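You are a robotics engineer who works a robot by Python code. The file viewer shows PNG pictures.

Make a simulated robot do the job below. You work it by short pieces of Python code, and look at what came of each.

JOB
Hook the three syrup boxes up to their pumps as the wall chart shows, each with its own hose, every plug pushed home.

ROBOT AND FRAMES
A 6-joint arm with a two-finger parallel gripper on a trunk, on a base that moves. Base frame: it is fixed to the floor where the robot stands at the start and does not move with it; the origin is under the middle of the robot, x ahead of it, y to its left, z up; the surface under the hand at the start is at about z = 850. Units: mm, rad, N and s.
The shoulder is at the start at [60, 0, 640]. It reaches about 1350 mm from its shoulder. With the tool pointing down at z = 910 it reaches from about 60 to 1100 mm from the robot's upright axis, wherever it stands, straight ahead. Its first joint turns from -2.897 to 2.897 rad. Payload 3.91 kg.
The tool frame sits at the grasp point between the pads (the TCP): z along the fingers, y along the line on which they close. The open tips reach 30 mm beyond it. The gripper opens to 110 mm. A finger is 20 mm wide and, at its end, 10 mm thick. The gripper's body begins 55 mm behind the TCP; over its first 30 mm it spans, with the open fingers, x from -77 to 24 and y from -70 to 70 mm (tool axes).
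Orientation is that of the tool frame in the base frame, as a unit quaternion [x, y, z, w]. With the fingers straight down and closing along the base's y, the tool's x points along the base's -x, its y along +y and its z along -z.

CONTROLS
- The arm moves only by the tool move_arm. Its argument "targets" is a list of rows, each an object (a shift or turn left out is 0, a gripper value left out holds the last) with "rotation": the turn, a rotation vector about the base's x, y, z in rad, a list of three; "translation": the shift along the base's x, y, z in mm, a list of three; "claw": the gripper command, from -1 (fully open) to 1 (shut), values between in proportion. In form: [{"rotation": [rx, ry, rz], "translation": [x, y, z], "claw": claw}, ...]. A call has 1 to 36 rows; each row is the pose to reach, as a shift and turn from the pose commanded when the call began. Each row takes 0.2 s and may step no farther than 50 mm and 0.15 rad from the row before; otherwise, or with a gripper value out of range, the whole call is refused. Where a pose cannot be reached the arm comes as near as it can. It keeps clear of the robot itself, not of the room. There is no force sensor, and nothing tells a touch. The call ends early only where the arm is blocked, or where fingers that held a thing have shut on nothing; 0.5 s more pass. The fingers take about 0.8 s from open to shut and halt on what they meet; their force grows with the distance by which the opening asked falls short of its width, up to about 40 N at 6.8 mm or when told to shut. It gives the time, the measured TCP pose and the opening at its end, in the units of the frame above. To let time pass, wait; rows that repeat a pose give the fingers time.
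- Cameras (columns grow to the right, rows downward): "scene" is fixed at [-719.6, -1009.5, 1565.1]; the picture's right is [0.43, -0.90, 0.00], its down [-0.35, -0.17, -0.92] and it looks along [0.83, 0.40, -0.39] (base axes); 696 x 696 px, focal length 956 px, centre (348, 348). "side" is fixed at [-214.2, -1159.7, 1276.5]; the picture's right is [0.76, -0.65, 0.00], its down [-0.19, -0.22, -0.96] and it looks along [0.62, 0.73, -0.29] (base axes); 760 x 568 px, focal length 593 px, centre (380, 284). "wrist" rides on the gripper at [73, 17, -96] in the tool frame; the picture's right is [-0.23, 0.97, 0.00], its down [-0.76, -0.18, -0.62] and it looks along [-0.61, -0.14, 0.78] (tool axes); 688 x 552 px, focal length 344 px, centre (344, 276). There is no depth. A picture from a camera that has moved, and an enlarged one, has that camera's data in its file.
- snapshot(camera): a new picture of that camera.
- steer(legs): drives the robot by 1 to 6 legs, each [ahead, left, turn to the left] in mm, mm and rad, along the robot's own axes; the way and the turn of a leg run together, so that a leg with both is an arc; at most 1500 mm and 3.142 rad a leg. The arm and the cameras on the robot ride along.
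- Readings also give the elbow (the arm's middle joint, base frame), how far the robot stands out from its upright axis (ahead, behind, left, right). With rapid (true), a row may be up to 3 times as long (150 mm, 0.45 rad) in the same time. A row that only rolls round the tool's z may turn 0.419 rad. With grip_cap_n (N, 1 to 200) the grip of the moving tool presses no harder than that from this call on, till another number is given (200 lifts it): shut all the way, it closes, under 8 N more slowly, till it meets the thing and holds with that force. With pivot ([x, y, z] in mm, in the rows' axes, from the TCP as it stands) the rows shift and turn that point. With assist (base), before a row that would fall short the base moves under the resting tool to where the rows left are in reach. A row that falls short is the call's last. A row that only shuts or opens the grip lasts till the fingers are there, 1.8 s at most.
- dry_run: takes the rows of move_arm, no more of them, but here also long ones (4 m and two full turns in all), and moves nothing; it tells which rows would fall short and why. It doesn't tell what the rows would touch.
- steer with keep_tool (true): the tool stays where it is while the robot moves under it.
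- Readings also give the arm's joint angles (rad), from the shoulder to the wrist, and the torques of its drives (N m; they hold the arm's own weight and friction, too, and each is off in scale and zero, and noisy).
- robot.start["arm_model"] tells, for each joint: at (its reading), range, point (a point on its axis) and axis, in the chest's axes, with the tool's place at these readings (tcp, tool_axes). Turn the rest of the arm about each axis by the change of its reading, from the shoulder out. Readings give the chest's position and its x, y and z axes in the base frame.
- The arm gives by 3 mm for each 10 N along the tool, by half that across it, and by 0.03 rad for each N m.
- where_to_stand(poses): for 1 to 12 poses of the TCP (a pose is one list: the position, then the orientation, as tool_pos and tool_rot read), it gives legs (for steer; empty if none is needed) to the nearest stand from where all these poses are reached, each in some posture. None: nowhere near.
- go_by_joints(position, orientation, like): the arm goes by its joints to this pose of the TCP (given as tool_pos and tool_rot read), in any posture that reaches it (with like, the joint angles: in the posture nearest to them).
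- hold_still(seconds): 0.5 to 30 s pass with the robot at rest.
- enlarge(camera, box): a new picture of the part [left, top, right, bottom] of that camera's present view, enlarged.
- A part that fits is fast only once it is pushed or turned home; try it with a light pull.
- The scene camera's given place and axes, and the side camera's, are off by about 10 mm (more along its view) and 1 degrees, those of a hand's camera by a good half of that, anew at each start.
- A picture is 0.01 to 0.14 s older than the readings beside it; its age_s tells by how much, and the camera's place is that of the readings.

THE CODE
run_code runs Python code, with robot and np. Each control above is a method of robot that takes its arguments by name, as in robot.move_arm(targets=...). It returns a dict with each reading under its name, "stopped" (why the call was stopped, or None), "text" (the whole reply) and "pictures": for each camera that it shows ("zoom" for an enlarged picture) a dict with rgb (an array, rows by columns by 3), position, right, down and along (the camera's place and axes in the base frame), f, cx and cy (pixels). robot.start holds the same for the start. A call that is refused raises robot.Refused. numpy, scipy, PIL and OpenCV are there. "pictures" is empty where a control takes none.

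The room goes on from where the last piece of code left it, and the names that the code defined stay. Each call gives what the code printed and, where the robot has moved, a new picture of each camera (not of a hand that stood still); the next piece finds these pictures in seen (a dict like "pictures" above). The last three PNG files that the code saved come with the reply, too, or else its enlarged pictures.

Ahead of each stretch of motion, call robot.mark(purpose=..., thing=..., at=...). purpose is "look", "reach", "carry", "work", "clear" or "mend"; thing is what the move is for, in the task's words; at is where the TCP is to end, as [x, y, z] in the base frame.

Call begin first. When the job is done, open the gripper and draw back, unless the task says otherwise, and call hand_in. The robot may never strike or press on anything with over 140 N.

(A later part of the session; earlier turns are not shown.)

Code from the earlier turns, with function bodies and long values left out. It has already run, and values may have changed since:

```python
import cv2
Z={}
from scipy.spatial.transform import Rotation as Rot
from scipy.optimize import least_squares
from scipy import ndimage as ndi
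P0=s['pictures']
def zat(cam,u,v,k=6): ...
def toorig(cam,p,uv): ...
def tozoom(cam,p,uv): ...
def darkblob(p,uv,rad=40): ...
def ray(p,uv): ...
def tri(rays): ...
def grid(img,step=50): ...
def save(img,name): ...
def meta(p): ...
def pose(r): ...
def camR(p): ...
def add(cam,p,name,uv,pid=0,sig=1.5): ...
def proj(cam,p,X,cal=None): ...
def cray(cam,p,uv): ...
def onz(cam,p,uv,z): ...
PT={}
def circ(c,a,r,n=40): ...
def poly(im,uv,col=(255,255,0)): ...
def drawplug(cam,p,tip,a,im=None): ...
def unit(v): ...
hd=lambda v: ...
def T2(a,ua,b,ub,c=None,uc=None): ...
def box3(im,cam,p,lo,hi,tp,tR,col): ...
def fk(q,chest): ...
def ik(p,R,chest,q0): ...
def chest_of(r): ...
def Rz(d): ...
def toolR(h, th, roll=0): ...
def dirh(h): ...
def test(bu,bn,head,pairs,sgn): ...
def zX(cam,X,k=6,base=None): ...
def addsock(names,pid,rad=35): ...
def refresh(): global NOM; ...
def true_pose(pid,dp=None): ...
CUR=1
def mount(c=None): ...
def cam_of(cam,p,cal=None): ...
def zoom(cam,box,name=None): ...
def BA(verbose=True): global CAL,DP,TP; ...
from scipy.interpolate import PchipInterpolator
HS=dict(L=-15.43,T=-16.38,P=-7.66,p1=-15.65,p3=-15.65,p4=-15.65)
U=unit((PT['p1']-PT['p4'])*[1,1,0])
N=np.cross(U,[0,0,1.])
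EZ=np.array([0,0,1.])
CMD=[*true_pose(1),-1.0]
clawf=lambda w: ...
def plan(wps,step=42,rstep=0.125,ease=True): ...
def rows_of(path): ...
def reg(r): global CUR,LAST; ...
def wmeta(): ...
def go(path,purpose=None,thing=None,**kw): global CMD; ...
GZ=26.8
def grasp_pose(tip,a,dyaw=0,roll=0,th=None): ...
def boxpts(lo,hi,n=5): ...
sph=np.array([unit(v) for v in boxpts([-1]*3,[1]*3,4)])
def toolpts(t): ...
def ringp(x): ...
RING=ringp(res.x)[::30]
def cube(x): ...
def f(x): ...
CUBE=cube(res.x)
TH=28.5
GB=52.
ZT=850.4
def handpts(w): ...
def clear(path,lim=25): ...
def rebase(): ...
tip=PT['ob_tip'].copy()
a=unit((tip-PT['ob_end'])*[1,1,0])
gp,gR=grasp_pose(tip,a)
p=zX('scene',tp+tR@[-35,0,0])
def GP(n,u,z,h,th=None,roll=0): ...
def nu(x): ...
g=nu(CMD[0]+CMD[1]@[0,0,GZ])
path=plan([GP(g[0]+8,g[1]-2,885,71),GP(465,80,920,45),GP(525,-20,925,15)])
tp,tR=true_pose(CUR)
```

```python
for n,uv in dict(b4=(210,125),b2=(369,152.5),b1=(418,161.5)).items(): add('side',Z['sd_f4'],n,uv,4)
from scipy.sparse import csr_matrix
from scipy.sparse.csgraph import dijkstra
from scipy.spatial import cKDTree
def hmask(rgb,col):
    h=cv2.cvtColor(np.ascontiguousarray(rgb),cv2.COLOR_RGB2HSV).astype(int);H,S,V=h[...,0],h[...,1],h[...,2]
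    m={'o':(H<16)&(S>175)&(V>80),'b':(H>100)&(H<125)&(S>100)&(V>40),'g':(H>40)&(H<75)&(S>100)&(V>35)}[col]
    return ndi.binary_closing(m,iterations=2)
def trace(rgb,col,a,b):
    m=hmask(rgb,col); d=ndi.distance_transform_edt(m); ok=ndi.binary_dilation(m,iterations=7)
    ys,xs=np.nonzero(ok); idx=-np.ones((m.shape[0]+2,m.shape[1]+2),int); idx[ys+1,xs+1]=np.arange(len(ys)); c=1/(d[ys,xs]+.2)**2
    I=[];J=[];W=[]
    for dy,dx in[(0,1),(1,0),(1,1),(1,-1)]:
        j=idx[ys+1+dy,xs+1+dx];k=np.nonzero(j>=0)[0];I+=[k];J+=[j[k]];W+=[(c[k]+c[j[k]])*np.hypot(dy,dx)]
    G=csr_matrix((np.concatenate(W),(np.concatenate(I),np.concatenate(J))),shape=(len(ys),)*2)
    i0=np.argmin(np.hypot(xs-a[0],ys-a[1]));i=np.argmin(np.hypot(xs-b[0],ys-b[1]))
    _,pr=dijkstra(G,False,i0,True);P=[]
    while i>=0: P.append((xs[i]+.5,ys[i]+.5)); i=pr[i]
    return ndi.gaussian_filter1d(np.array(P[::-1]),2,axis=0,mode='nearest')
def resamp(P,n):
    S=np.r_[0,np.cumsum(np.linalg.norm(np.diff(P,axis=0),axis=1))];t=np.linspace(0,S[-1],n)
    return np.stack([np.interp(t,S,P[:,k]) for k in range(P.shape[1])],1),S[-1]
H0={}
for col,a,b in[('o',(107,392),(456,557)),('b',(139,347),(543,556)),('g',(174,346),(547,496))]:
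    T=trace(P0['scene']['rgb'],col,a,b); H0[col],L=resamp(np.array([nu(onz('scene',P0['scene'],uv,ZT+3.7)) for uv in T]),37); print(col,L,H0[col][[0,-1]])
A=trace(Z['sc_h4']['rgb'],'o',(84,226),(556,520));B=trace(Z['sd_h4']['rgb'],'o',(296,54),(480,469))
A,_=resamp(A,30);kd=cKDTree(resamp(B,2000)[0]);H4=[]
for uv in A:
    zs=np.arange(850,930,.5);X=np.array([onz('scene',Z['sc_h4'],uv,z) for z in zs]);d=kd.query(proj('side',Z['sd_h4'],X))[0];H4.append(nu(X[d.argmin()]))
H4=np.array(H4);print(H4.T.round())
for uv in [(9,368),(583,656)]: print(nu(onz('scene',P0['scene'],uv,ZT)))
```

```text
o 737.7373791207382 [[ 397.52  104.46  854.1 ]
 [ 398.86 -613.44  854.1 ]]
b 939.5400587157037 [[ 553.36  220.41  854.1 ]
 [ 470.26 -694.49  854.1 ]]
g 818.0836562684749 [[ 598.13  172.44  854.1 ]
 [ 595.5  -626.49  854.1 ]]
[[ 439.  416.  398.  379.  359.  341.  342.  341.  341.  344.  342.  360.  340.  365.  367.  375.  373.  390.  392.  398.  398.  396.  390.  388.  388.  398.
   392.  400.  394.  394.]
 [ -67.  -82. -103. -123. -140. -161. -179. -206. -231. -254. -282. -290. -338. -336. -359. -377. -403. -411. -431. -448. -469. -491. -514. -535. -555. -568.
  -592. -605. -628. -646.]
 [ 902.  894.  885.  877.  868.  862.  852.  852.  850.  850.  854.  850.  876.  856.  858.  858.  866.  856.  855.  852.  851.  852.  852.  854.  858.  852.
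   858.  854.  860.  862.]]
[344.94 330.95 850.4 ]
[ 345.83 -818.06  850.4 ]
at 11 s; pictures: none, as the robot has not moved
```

```python
import time
def sdf(X,lo,hi):
    e=np.maximum(lo-X,X-hi); sg=np.where(X-hi>lo-X,1.,-1.); ep=np.maximum(e,0); d=np.linalg.norm(ep,axis=1); n=sg*ep/np.maximum(d,1e-9)[:,None]
    ins=d==0
    if ins.any():
        k=e[ins].argmax(1); d[ins]=e[ins].max(1); n[ins]=np.eye(3)[k]*sg[ins]
    return d,n
OBST=[(np.array([345.4,-818,820]),np.array([800,331,ZT])),(np.array([620,-740,800]),np.array([800,230,1050]))]
def rod_init(H,n=36):
    Hs=ndi.gaussian_filter1d(H,2.5,axis=0,mode='nearest');Hs[:,1]=H[:,1];X,L=resamp(Hs,n);l=L/(n-1)
    return np.vstack([2*X[0]-X[1],X,2*X[-1]-X[-2]]),l
def clampA(n,u,z,h,l):
    a=dirh(h+15.65);e=np.array([n,u,z])-16*a;return np.array([e+a*l/2,e-a*l/2])
def rod_run(X,l,wps,Lg,mu,mp,fixend=False,step=8):
    X=X.copy();n=len(X);D=np.diff(np.eye(n),2,axis=0);K=np.kron(D.T@D*Lg**3/l**3,np.eye(3));w=np.full(n,l);w[-1]+=mp;ks=3000;kc=300
    wps=np.array(wps,float);S=np.r_[0,np.cumsum(np.maximum(np.linalg.norm(np.diff(wps[:,:3],axis=0),axis=1),np.abs(np.diff(wps[:,3]))*3))];fp=PchipInterpolator(S,wps)
    free=np.arange(6,3*n-(6 if fixend else 0));ii=np.arange(n);Nf=w*(X[:,2]<ZT+4.5);hist=[]
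    off=X[:2]-clampA(*wps[0],l)
    for t in np.linspace(0,S[-1],int(S[-1]/step)+2):
        Xp=X.copy();X[:2]=clampA(*fp(t),l)+off*max(0,1-t/60)
        for it in range(45):
            g=(K@X.ravel()).reshape(n,3);g[:,2]+=w;Hs=K.copy().reshape(n,3,n,3)
            e=np.diff(X,axis=0);le=np.linalg.norm(e,axis=1);tt=e/le[:,None];f=ks*(le-l)[:,None]*tt;g[1:]+=f;g[:-1]-=f
            TT=tt[:,:,None]*tt[:,None];Bk=ks*(TT+np.maximum(1-l/le,0)[:,None,None]*(np.eye(3)-TT))
            Dg=np.tile(np.eye(3)*.02,(n,1,1));Dg[1:]+=Bk;Dg[:-1]+=Bk;Hs[ii[1:],:,ii[:-1],:]-=Bk;Hs[ii[:-1],:,ii[1:],:]-=Bk
            for k,(lo,hi) in enumerate(OBST):
                d,nn=sdf(X,lo,hi);pen=(3.7-d);fn=kc*.15*np.logaddexp(0,pen/.15);g-=fn[:,None]*nn;NN=nn[:,:,None]*nn[:,None]
                Dg+=(kc/(1+np.exp(np.clip(-pen/.15,-30,30)))+10*np.exp(-np.maximum(-pen,0)))[:,None,None]*NN
                if k==0:
                    if it>2: Nf=.75*Nf+.25*np.minimum(fn,800)
                    Pt=np.eye(3)-NN;dx=np.einsum('nij,nj->ni',Pt,X-Xp);c=mu*Nf/np.sqrt((dx**2).sum(1)+(max(.05,3*.7**it))**2);g+=c[:,None]*dx;Dg+=c[:,None,None]*Pt
            Hs[ii,:,ii,:]+=Dg;Hs=Hs.reshape(3*n,3*n);dx=np.linalg.solve(Hs[np.ix_(free,free)],-g.ravel()[free]);m=np.abs(dx).max()
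            X.ravel()[free]+=dx*min(1,8/m)
            if m<.01 and it>12: break
        hist.append(X.copy())
    return X,hist
X0,l0=rod_init(H0['o']);X0=X0-[0,18,0]
W1=[(390.5,111.3,860,74),(398.5,109.3,885,71),(465,80,920,45),(525,-20,925,15)]
t0=time.time();RES={}
for Lg,mu,mp in [(55,.3,150),(55,.6,150),(70,.4,150),(70,.8,150),(70,.4,400),(90,.8,200),(90,.5,500)]:
    X,_=rod_run(X0,l0,W1,Lg,mu,mp);RES[Lg,mu,mp]=X
    d=cKDTree(resamp(X,800)[0]).query(H4)[0];print(Lg,mu,mp,'rms',d.mean().round(1),'slide',(X[-1]-X0[-1]),'min n',X[:,0].min().round(),X[[4,6,8,10,12],2].round(),round(time.time()-t0))
```

```text
55 0.3 150 rms 25.2 slide [-0.04  0.28 -0.54] min n 373.0 [886. 862. 854. 854. 854.] 0
55 0.6 150 rms 25.5 slide [-0.    0.15 -0.54] min n 380.0 [885. 860. 854. 854. 854.] 0
70 0.4 150 rms 24.2 slide [-0.06 -0.12 -0.52] min n 366.0 [895. 871. 856. 854. 854.] 1
70 0.8 150 rms 25.3 slide [-0.   -0.01 -0.52] min n 380.0 [895. 869. 855. 854. 854.] 1
70 0.4 400 rms 24.2 slide [-0.02 -0.05 -1.31] min n 366.0 [895. 871. 856. 854. 854.] 1
90 0.8 200 rms 24.9 slide [-0.04 -0.16 -0.65] min n 374.0 [904. 882. 862. 854. 854.] 2
90 0.5 500 rms 23.1 slide [-0.05 -0.22 -1.55] min n 360.0 [903. 882. 863. 855. 854.] 2
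at 11 s; pictures: none, as the robot has not moved
```

```python
def plot(curves,name='a.png'):
    im=np.full((760,1400,3),255,np.uint8);px=lambda X:np.c_[380-X[:,1],700-X[:,0]];pz=lambda X:np.c_[380-X[:,1],650-(X[:,2]-ZT)]
    cv2.rectangle(im,(380-331,0),(380+818,700-345),(200,200,200),-1);cv2.line(im,(0,650),(1400,650),(0,0,0))
    for b in['L','T','P','p1','p2','p3','p4']: cv2.circle(im,tuple(int(v) for v in px(nu(PT[b])[None])[0]),4,(0,0,0),-1)
    cols=[(0,0,0),(255,0,0),(0,160,0),(0,0,255),(255,0,255),(0,170,170),(200,140,0),(120,120,120),(120,0,160)]
    for i,X in enumerate(curves): poly(im,px(X),cols[i%9]);poly(im,pz(X),cols[i%9])
    save(im,name)
X0,l0=rod_init(H0['o']);X0=X0-[0,6,0];print(l0);RES={}
for Lg,mu,mp in [(70,.1,100),(70,.2,100),(70,.3,50),(90,.2,100),(90,.4,100),(110,.4,100),(110,.8,100)]:
    X,_=rod_run(X0,l0,W1,Lg,mu,mp);RES[Lg,mu,mp]=X
    d=cKDTree(resamp(X,800)[0]).query(H4)[0];print(Lg,mu,mp,'rms',d.mean().round(1),'slide',(X[-1]-X0[-1]),'min n',X[:,0].min().round(),X[[4,6,8,10,12],2].round())
plot([H4]+list(RES.values()))
```

```text
20.5974885730235
70 0.1 100 rms 14.2 slide [ -1.79 -15.45  -0.36] min n 336.0 [896. 873. 859. 854. 852.]
70 0.2 100 rms 21.9 slide [-1.11 -6.88 -0.36] min n 350.0 [895. 871. 857. 854. 854.]
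70 0.3 50 rms 23.9 slide [-0.97 -5.39 -0.18] min n 357.0 [895. 871. 857. 854. 854.]
90 0.2 100 rms 12.8 slide [ -1.76 -19.74  -0.34] min n 337.0 [904. 884. 868. 857. 851.]
90 0.4 100 rms 22.4 slide [-1.26 -7.7  -0.34] min n 352.0 [903. 882. 864. 855. 854.]
110 0.4 100 rms 15.9 slide [ -1.73 -15.9   -0.33] min n 341.0 [907. 889. 871. 858. 852.]
110 0.8 100 rms 24.4 slide [-0.98 -5.84 -0.33] min n 359.0 [910. 892. 872. 858. 854.]
at 11 s; pictures: a.png
```

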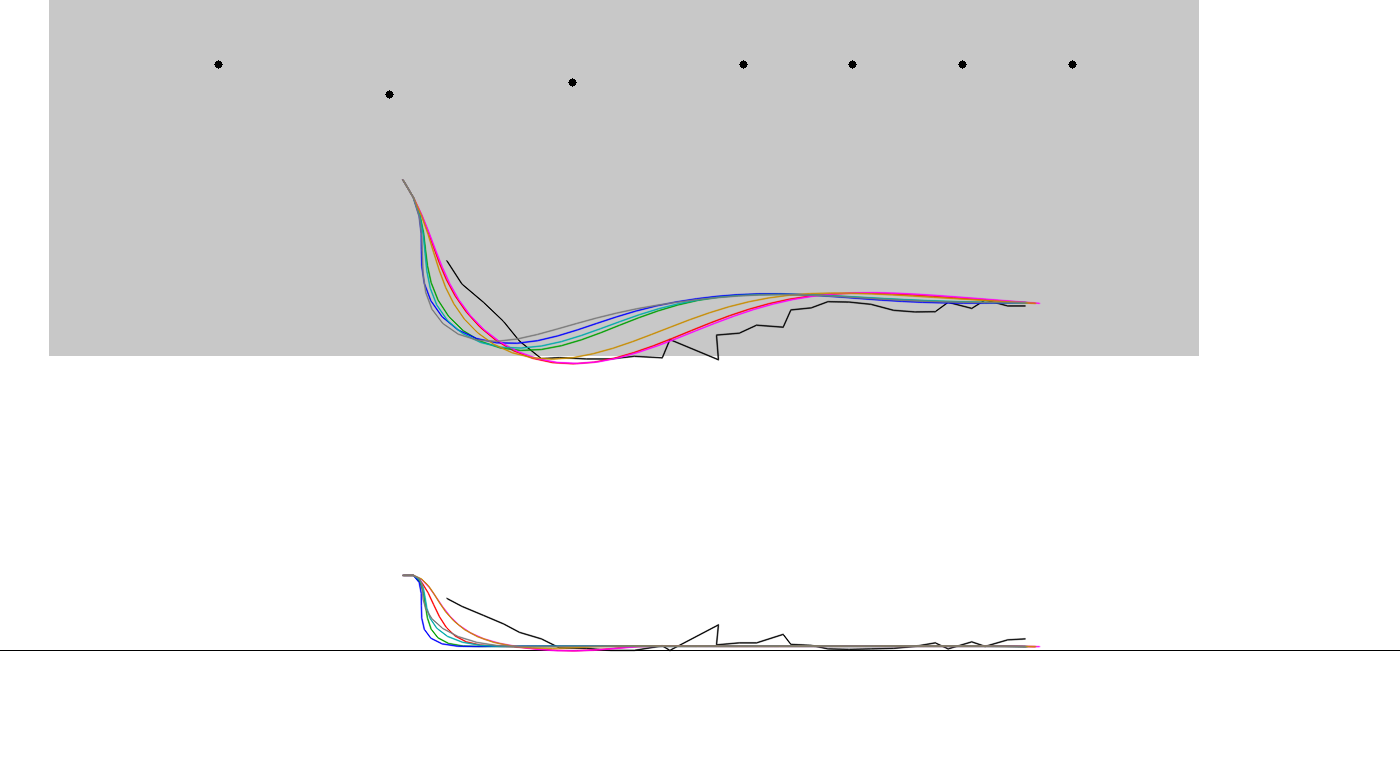

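```python
def rod_init(H,n=36):
    Hs=ndi.gaussian_filter1d(H,2.5,axis=0,mode='nearest');Hs[:,1]=H[:,1];X,L=resamp(Hs,n);l=L/(n-1);e=X[-1]-X[-2]
    return np.vstack([2*X[0]-X[1],X,X[-1]+e,X[-1]+2*e]),l
Ho=H0['o'].copy();Ho[:,1]=np.linspace(95,-618,37)
X0,l0=rod_init(Ho);X0=X0-[0,10,0];RES={}
for Lg,mu,mp in [(70,.05,100),(90,.1,100),(110,.2,100),(110,.15,300),(130,.35,100),(150,.5,150)]:
    X,_=rod_run(X0,l0,W1,Lg,mu,mp);RES[Lg,mu,mp]=X
    d=cKDTree(resamp(X,800)[0]).query(H4)[0];print(Lg,mu,mp,'rms',d.mean().round(1),'slide',(X[-1]-X0[-1]),'min n',X[:,0].min().round(),X[[4,6,8,10,12],2].round())
plot([H4]+list(RES.values()))
def SG(so,back): return tuple(nu(PT[so]-dirh(HS[so])*back))+(HS[so],)
W2=[W1[-1],(542,-110,915,3),SG('P',60),SG('P',22)]
R2={k:rod_run(X,l0,W2,*k)[0] for k,X in RES.items()}
for k,X in R2.items(): print(k,X[-1],X.min(0))
plot([H4]+list(R2.values()),'b.png')
```

```text
70 0.05 100 rms 35.9 slide [-3.89 11.86 -0.36] min n 329.0 [898. 878. 866. 861. 858.]
90 0.1 100 rms 11.6 slide [  6.25 -32.96  -0.34] min n 346.0 [902. 882. 865. 856. 854.]
110 0.2 100 rms 9.5 slide [  3.98 -30.82  -0.32] min n 347.0 [907. 889. 872. 860. 855.]
110 0.15 300 rms 26.5 slide [  2.45 -21.78  -0.9 ] min n 325.0 [910. 895. 880. 867. 853.]
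130 0.35 100 rms 8.8 slide [  1.85 -27.02  -0.31] min n 347.0 [911. 895. 878. 865. 857.]
150 0.5 150 rms 9.0 slide [  0.51 -22.11  -0.43] min n 344.0 [913. 899. 884. 870. 860.]
(70, 0.05, 100) [ 331.38 -201.15  309.46] [ 331.38 -201.15  309.46]
(90, 0.1, 100) [ 400.72 -670.77  853.7 ] [ 306.83 -670.77  751.76]
(110, 0.2, 100) [ 406.98 -693.05  853.68] [ 298.26 -693.05  779.31]
(110, 0.15, 300) [ 400.29 -685.16  853.09] [ 297.22 -685.16  769.41]
(130, 0.35, 100) [ 407.28 -695.8   853.66] [ 289.66 -695.8   807.21]
(150, 0.5, 150) [ 406.39 -699.92  853.67] [ 281.74 -699.92  803.51]
at 11 s; pictures: a.png, b.png
```

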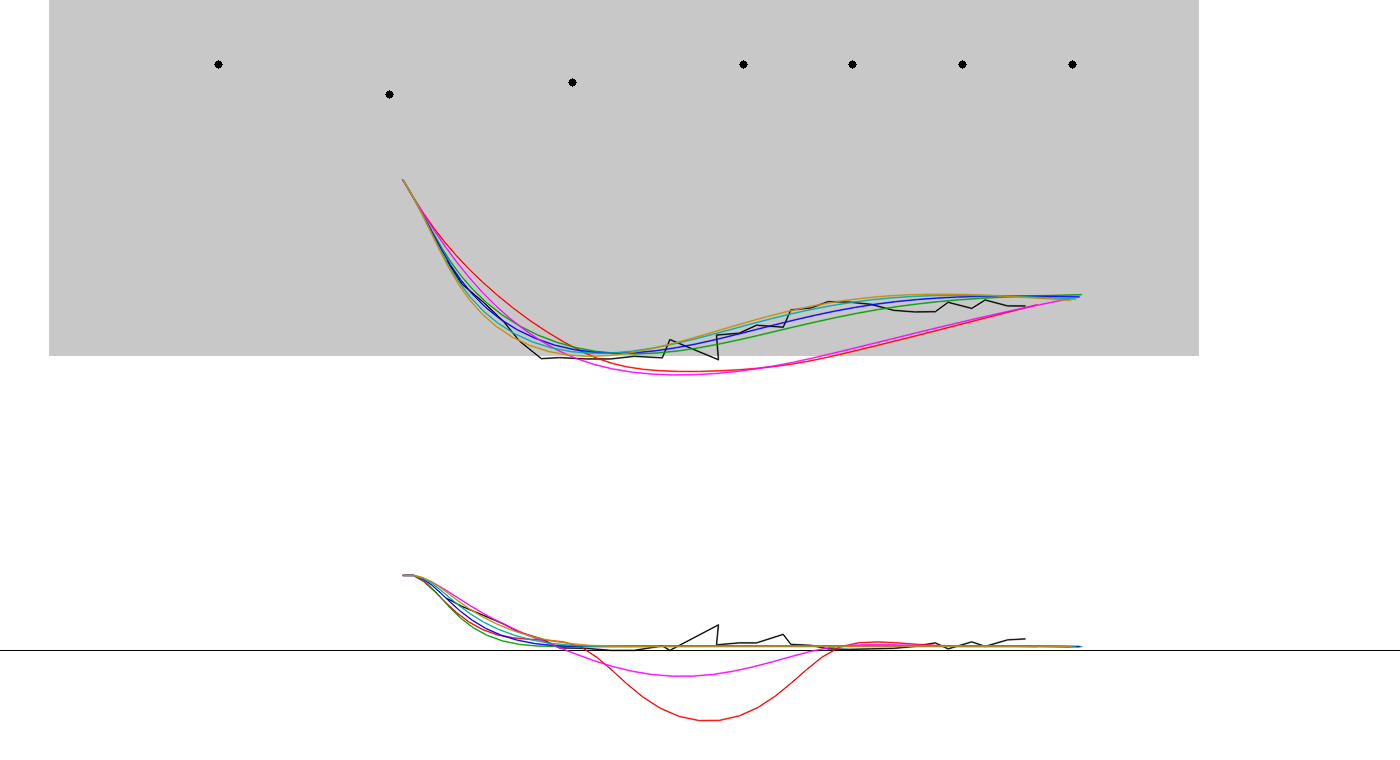

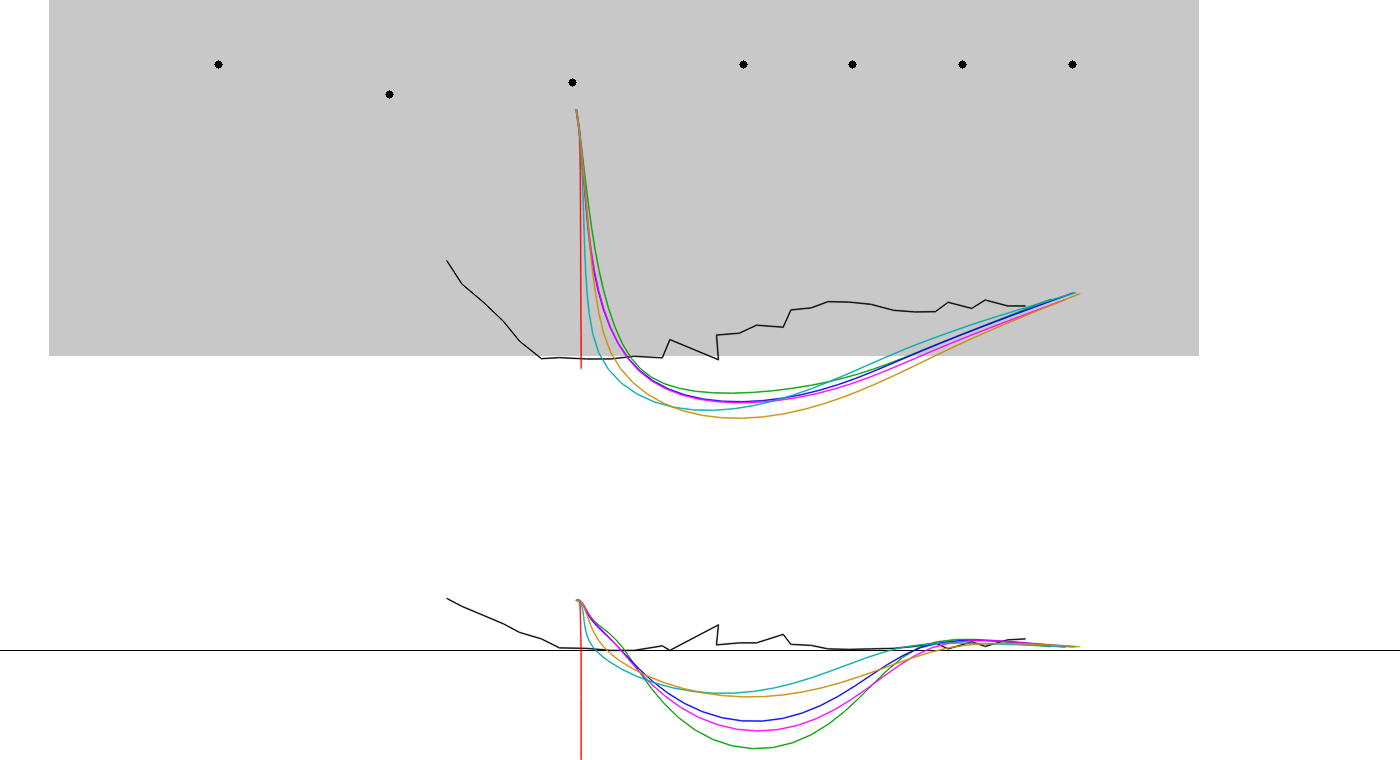

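```python
MODELS=[(90,.1,100),(110,.2,100),(130,.35,100),(150,.5,150)]
cands={'direct':W2,
'high1':[W1[-1],(545,-90,1000,15),(552,-190,1000,5),SG('P',60),SG('P',22)],
'high2':[W1[-1],(545,-80,1040,20),(552,-200,1080,15),(555,-200,980,10),SG('P',60),SG('P',22)],
'lateturn':[W1[-1],(545,-100,925,20),(552,-200,915,20),SG('P',60),SG('P',22)],
'earlyturn':[W1[-1],(540,-60,925,-25),(552,-170,915,-35),SG('P',60),SG('P',22)],
'highearly':[W1[-1],(540,-60,1020,-15),(552,-190,1040,-35),SG('P',60),SG('P',22)],
'over':[W1[-1],(545,-50,1080,15),(660,-130,1120,15),(555,-200,1085,0),SG('P',60),SG('P',22)]}
out={}
for nm,W in cands.items():
    out[nm]=[rod_run(RES[k],l0,W,*k)[0] for k in MODELS]
    print(nm,*[(X[-1,:2].round().tolist(),X.min(0)[[0,2]].round().tolist()) for X in out[nm]])
plot([o[2] for o in out.values()],'b.png')
```

```text
direct ([401.0, -671.0], [307.0, 752.0]) ([407.0, -693.0], [298.0, 779.0]) ([407.0, -696.0], [290.0, 807.0]) ([406.0, -700.0], [282.0, 804.0])
high1 ([387.0, -654.0], [308.0, 738.0]) ([407.0, -697.0], [299.0, 777.0]) ([410.0, -707.0], [296.0, 810.0]) ([410.0, -711.0], [297.0, 824.0])
high2 ([398.0, -685.0], [308.0, 756.0]) ([411.0, -710.0], [299.0, 792.0]) ([411.0, -709.0], [295.0, 804.0]) ([407.0, -706.0], [281.0, 804.0])
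lateturn ([402.0, -683.0], [307.0, 757.0]) ([409.0, -700.0], [299.0, 787.0]) ([411.0, -707.0], [292.0, 796.0]) ([409.0, -703.0], [285.0, 804.0])
earlyturn ([402.0, -672.0], [307.0, 758.0]) ([408.0, -699.0], [299.0, 797.0]) ([405.0, -688.0], [287.0, 802.0]) ([404.0, -693.0], [284.0, 811.0])
highearly ([401.0, -679.0], [307.0, 756.0]) ([407.0, -701.0], [300.0, 788.0]) ([406.0, -699.0], [292.0, 817.0]) ([403.0, -695.0], [291.0, 821.0])
over ([325.0, -256.0], [325.0, 324.0]) ([405.0, -746.0], [307.0, 807.0]) ([411.0, -731.0], [303.0, 820.0]) ([401.0, -704.0], [283.0, 804.0])
at 11 s; pictures: b.png
```

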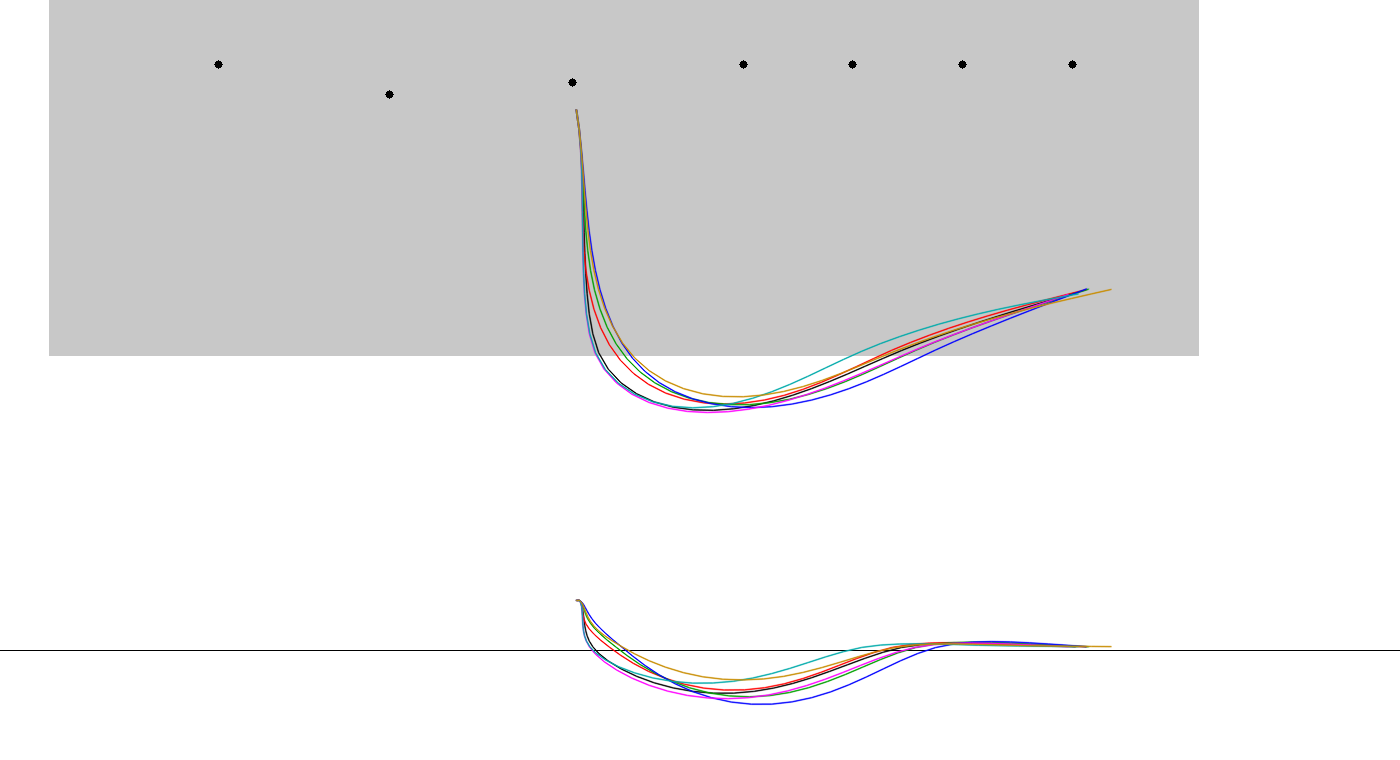

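```python
rebase()
path=plan([GP(545,-115,918,8)],step=25)
print(len(path),clear(path))
r=go(path,'carry','orange hose, box-end plug')
```

```text
5 {}
pid 5 t 13.0 stopped None w 14.0 pos [ 482.13 -258.25  941.32] err [ 0.99  1.23 -0.23] [1.24 0.44 3.47]
  q [1.066, -0.04, 0.0, 1.897, 0.513, 1.145, 1.752] tau [0.0, -24.59, 1.37, -23.74, 0.2, -0.3, -0.34]
at 13 s; pictures: scene, wrist, side
```

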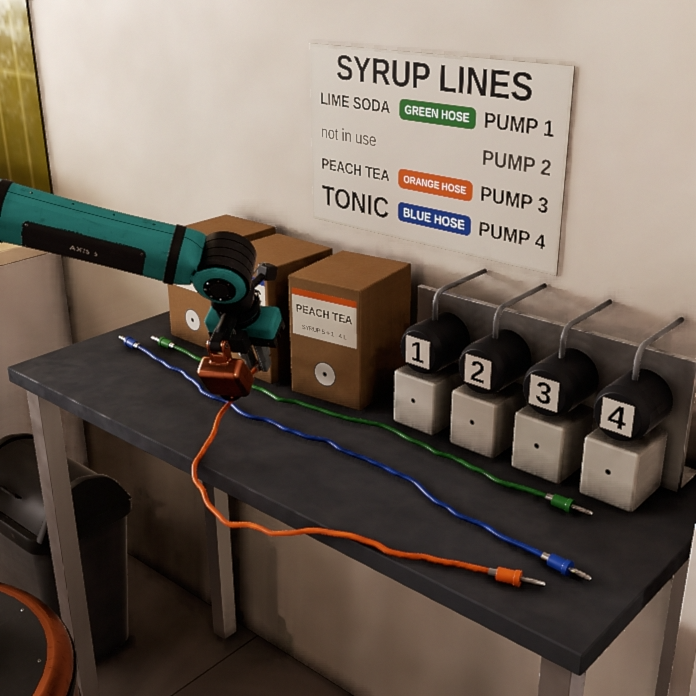

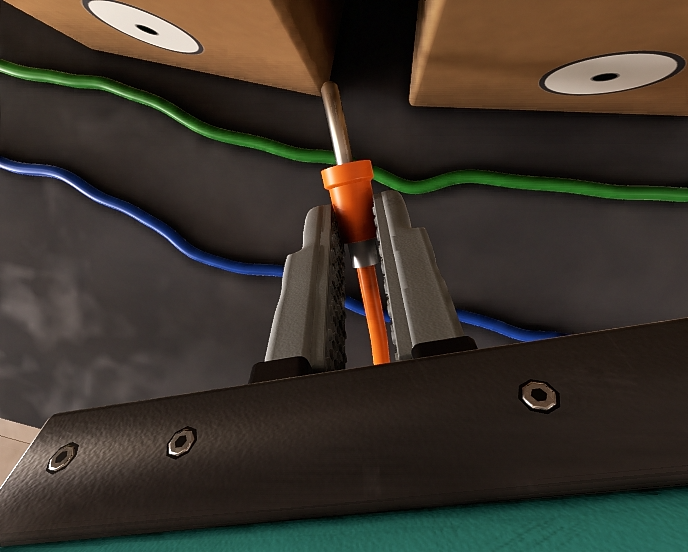

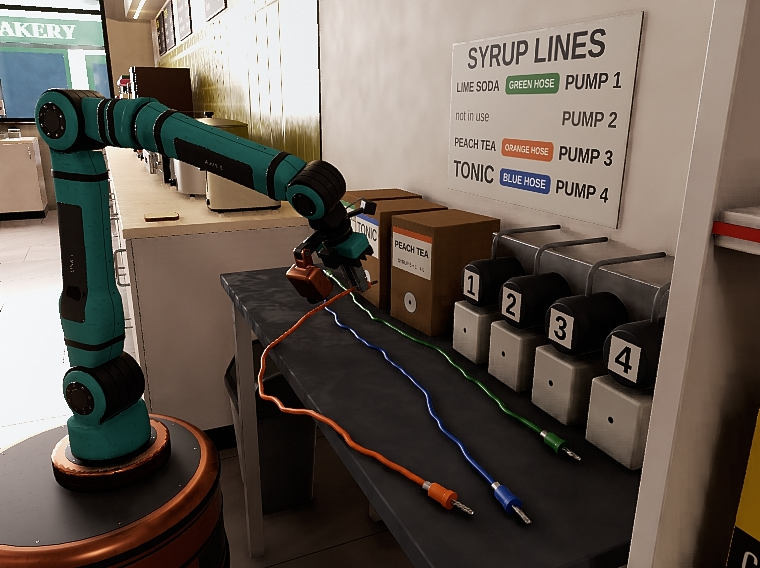

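```python
addsock(['T','P'],CUR,130)
BA(['L','T','P','p1','p4'])
tp3,tR3=true_pose(3)
TIP=(tip-tp3)@tR3; AXT=a@tR3
print(TIP,AXT,np.array([0,0,GZ])+GB*toolR(0,TH)[0])
def ins_pose(so,gap,TIP,AXT,off=np.zeros(3)):
    d=dirh(HS[so]);R=toolR(HS[so],TH);v=np.cross(R@AXT,d);R=Rot.from_rotvec(v).as_matrix()@R
    return PT[so]+off-d*gap-R@TIP,R
rebase()
path=plan([ins_pose('P',7,TIP,AXT)],step=22)
print(len(path),clear(path))
r=go(path,'carry','orange hose, box-end plug')
def cross(im,uv,col=(0,255,255),L=10):
    poly(im,np.array([uv-[L,0],uv+[L,0]]),col);poly(im,np.array([uv-[0,L],uv+[0,L]]),col)
def look(so,draw=True):
    tp,tR=true_pose(CUR);t=tp+tR@TIP;ax=tR@AXT
    w=Z['w']=zX('wrist',t-ax*16,3);sd=Z['sd']=zX('side',PT[so]-ax*30);sc=Z['sc']=zX('scene',PT[so]-ax*30)
    im=drawplug('wrist',w,t,ax);cross(im,proj('wrist',w,PT[so]));save(np.hstack([grid(w['rgb']),im]),'a.png')
    o=[]
    for cam,p in(('side',sd),('scene',sc)):
        c=proj(cam,p,PT[so]-ax*28).astype(int);q=dict(p);l,tt=max(c[0]-170,0),max(c[1]-100,0)
        q['rgb']=cv2.resize(p['rgb'][tt:tt+200,l:l+340],None,fx=2,fy=2,interpolation=cv2.INTER_CUBIC);q['f']=p['f']*2;q['cx']=(p['cx']-l)*2;q['cy']=(p['cy']-tt)*2
        Z[cam+'2']=q;im=drawplug(cam,q,t,ax);cross(im,proj(cam,q,PT[so]));o.append(np.hstack([grid(q['rgb']),im]))
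    save(np.vstack(o),'b.png')
    d=dirh(HS[so]);print('model tip rel socket (along,left,up)',np.array([d,np.cross(EZ,d),EZ])@(t-PT[so]))
look('P')
```

```text
T [345.84 174.96] [346.65 178.63] 3189 (np.int64(125), np.int64(59))
P [344.47 277.51] [338.24 277.11] 4991 (np.int64(163), np.int64(48))
cost 21.6 202
scene [-5.69  7.11 -7.  ] [-0.31  0.04  0.31] sd [2.2  1.7  1.96] [0.06 0.08 0.07]
side [-3.68  7.16 13.76] [ 0.35  0.1  -0.4 ] sd [1.73 1.06 1.51] [0.05 0.08 0.07]
wrist [-4.95  0.51 10.19] [-0.39 -0.06  0.6 ] sd [0.17 0.38 0.41] [0.1  0.07 0.07]
[ 23.56 -64.14  45.96  25.22   9.8   55.83  30.01]
dp 1 [ 0.04 -0.51 -0.29] [-0.32  0.6   0.06]
dp 2 [ 0.01  0.11 -0.55] [ 0.51 -0.    0.23]
dp 4 [0.09 0.23 0.57] [-0.13  0.35  0.11]
dp 5 [-0.07 -0.17 -0.01] [ 0.09  0.   -0.78]
L [655.22 -15.56 899.64] [0.59 0.5  0.54]
P [ 543.18 -352.07  899.64] [0.42 0.34 0.54]
T [ 580.77 -171.96  899.64] [0.39 0.32 0.54]
p1 [ 513.69 -521.1   899.67] [0.58 0.48 0.58]
p4 [ 424.82 -838.81  899.64] [1.   0.85 0.61]
Traceback (most recent call last):
  File "code34", line 5, in <module>
    TIP=(tip-tp3)@tR3; AXT=a@tR3
                           ~^~~~
ValueError: matmul: Input operand 1 has a mismatch in its core dimension 0, with gufunc signature (n?,k),(k,m?)->(n?,m?) (size 3 is different from 2)
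at 13 s; pictures: 087_zoom.png, 088_zoom.png
```

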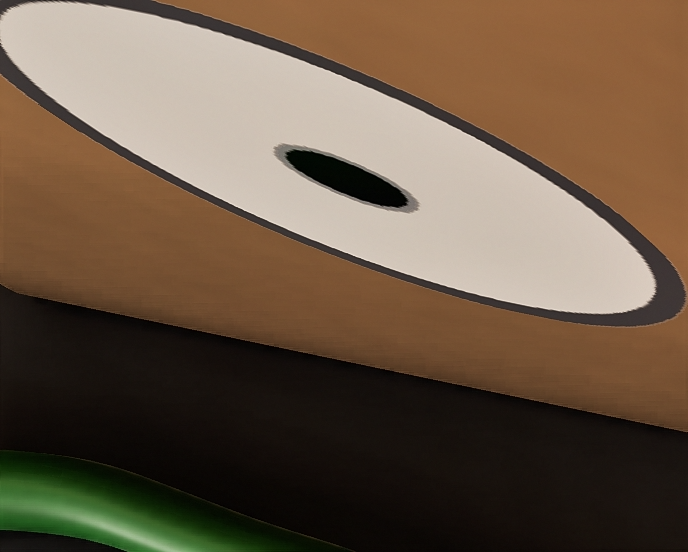

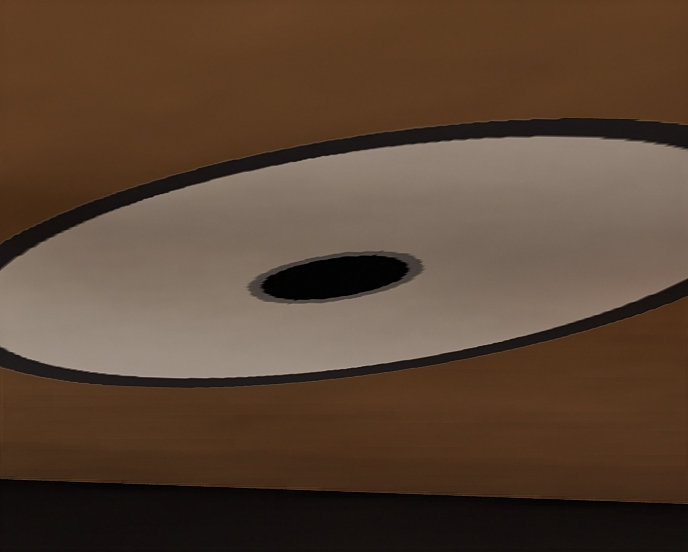

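```python
ZT=850.0
tp3,tR3=true_pose(3)
TIP=(PT['ob_tip']-tp3)@tR3; AXT=unit((PT['ob_tip']-PT['ob_end'])*[1,1,0])@tR3
print(TIP,AXT,np.array([0,0,GZ])+GB*toolR(0,TH)[0])
def ins_pose(so,gap,TIP,AXT,off=np.zeros(3)):
    d=dirh(HS[so]);R=toolR(HS[so],TH);v=np.cross(R@AXT,d);R=Rot.from_rotvec(v).as_matrix()@R
    return PT[so]+off-d*gap-R@TIP,R
def cross(im,uv,col=(0,255,255),L=10):
    poly(im,np.array([uv-[L,0],uv+[L,0]]),col);poly(im,np.array([uv-[0,L],uv+[0,L]]),col)
def look(so,draw=True):
    tp,tR=true_pose(CUR);t=tp+tR@TIP;ax=tR@AXT
    w=Z['w']=zX('wrist',t-ax*20,2.6);sd=Z['sd']=zX('side',PT[so]-ax*30);sc=Z['sc']=zX('scene',PT[so]-ax*30)
    im=drawplug('wrist',w,t,ax);cross(im,proj('wrist',w,PT[so]));save(np.hstack([grid(w['rgb']),im]),'a.png')
    o=[]
    for cam,p in(('side',sd),('scene',sc)):
        c=proj(cam,p,PT[so]-ax*28).astype(int);q=dict(p);l,tt=max(c[0]-170,0),max(c[1]-100,0)
        q['rgb']=cv2.resize(p['rgb'][tt:tt+200,l:l+340],None,fx=2,fy=2,interpolation=cv2.INTER_CUBIC);q['f']=p['f']*2;q['cx']=(p['cx']-l)*2;q['cy']=(p['cy']-tt)*2
        Z[cam+'2']=q;im=drawplug(cam,q,t,ax);cross(im,proj(cam,q,PT[so]));o.append(np.hstack([grid(q['rgb']),im]))
    save(np.vstack(o),'b.png')
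    d=dirh(HS[so]);print('model tip rel socket (along,left,up)',np.array([d,np.cross(EZ,d),EZ])@(t-PT[so]))
rebase()
path=plan([ins_pose('P',7,TIP,AXT)],step=22)
print(len(path),clear(path))
r=go(path,'carry','orange hose, box-end plug')
look('P')
```

```text
[45.54 -0.15 50.71] [0.88 0.   0.48] [45.7   0.   51.61]
5 {}
pid 6 t 14.4 stopped None w 13.9 pos [ 472.33 -341.85  922.86] err [-0.23  1.01  0.37] [-3.68  1.12  0.72]
  q [1.126, 0.042, 0.0, 1.843, 0.487, 1.019, 1.939] tau [0.22, -29.0, 1.49, -23.9, 0.08, -0.25, -0.29]
model tip rel socket (along,left,up) [-7.37  0.93  0.33]
at 15 s; pictures: scene, wrist, side, a.png, b.png
```

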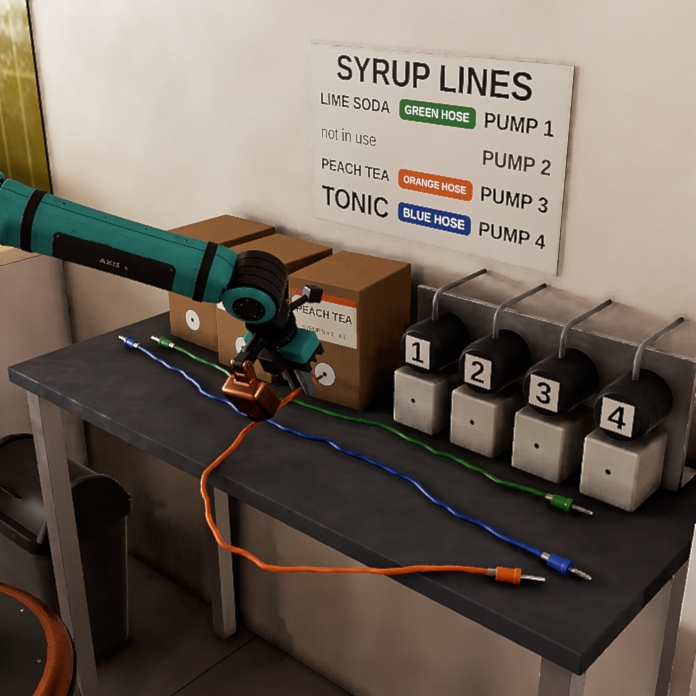

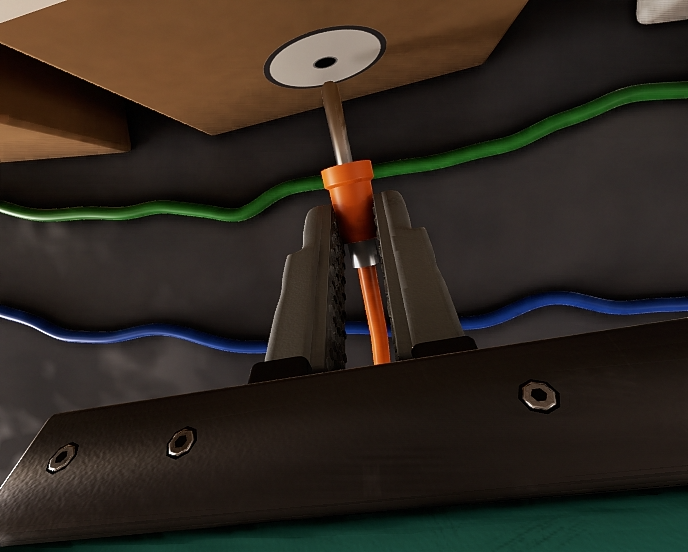

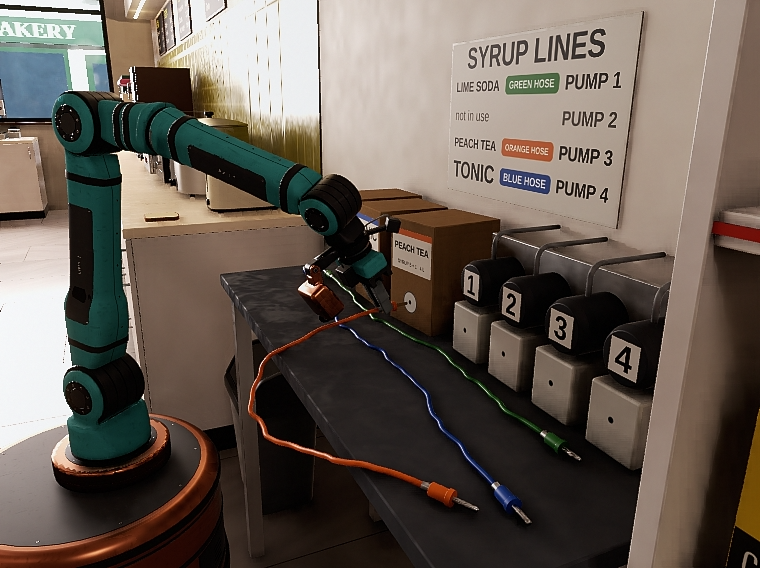

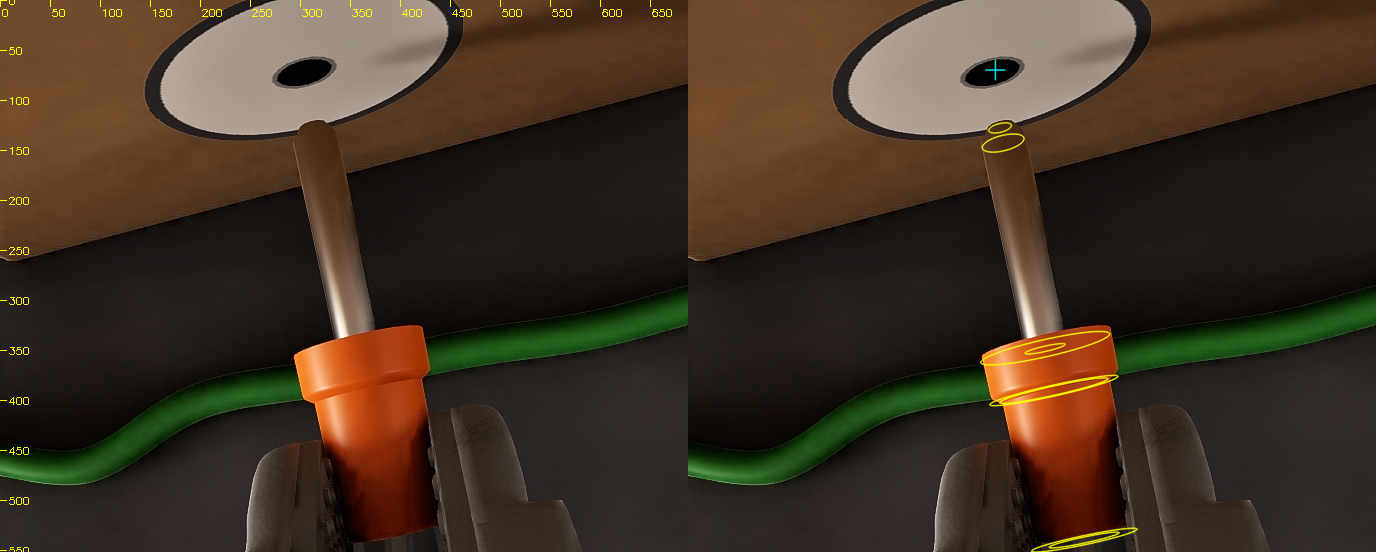

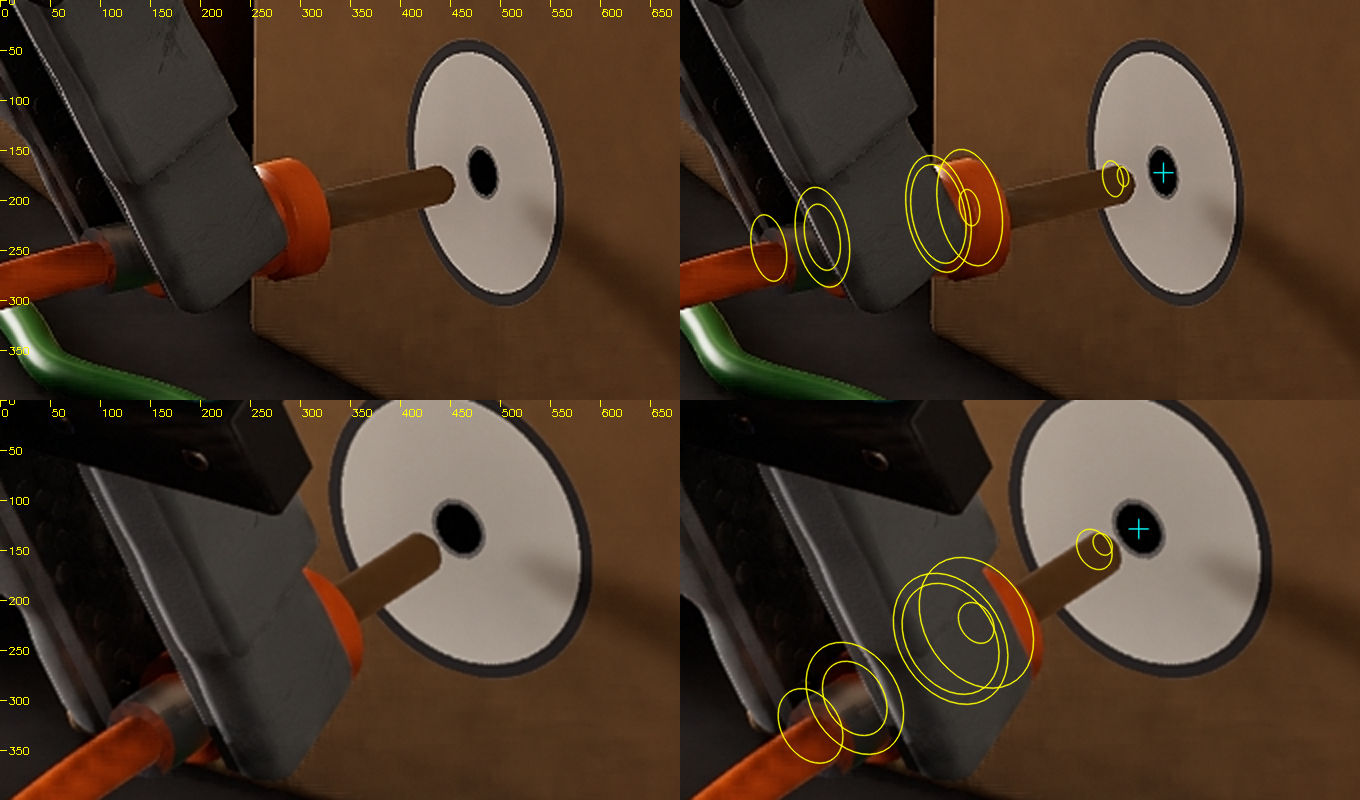

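```python
def rel(so,**kw):
    d=dirh(HS[so]);B=np.array([d,np.cross(EZ,d),EZ]);P={'wrist':Z['w'],'side':Z['side2'],'scene':Z['scene2']};hole={}
    for c in kw: hole[c]=proj(c,P[c],PT[so]) if c!='wrist' else darkblob(P[c],proj(c,P[c],PT[so]),36)[0]
    f=lambda x: np.concatenate([proj(c,P[c],PT[so]+x@B)-proj(c,P[c],PT[so])-(np.array(uv)-hole[c]) for c,uv in kw.items()])
    r=least_squares(f,[-7,0,0.]);print('tip rel (along,left,up)',r.x,'res',r.fun,hole);return r.x,B
x,B=rel('P',wrist=(312,126.5),side=(449,184),scene=(429,150))
```

```text
tip rel (along,left,up) [-6.51  0.49 -0.85] res [ 0.06 -0.3  -0.21 -0.53 -0.04  0.57] {'wrist': array([304.45,  72.65]), 'side': array([483.43, 172.7 ]), 'scene': array([458.78, 128.96])}
at 15 s; pictures: none, as the robot has not moved
```

```python
P_ENT=CMD[0]-x@B; R_ENT=CMD[1]; D_ENT=B[0]
def depth(ds,c=1.0): return [(P_ENT+D_ENT*d,R_ENT,c) for d in ds]
r=go(depth([-3,1,5,10]),'work','orange hose plug into the peach tea box')
look('P')
```

```text
pid 7 t 16.1 stopped None w 14.0 pos [ 487.95 -344.72  924.01] err [-0.9   0.83  0.67] [-2.67  2.71  4.35]
  q [1.103, 0.058, 0.0, 1.822, 0.478, 1.016, 1.963] tau [0.16, -29.43, 1.11, -24.6, 0.4, -0.82, -0.4]
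model tip rel socket (along,left,up) [8.45 0.42 1.37]
at 17 s; pictures: scene, wrist, side, a.png, b.png
```

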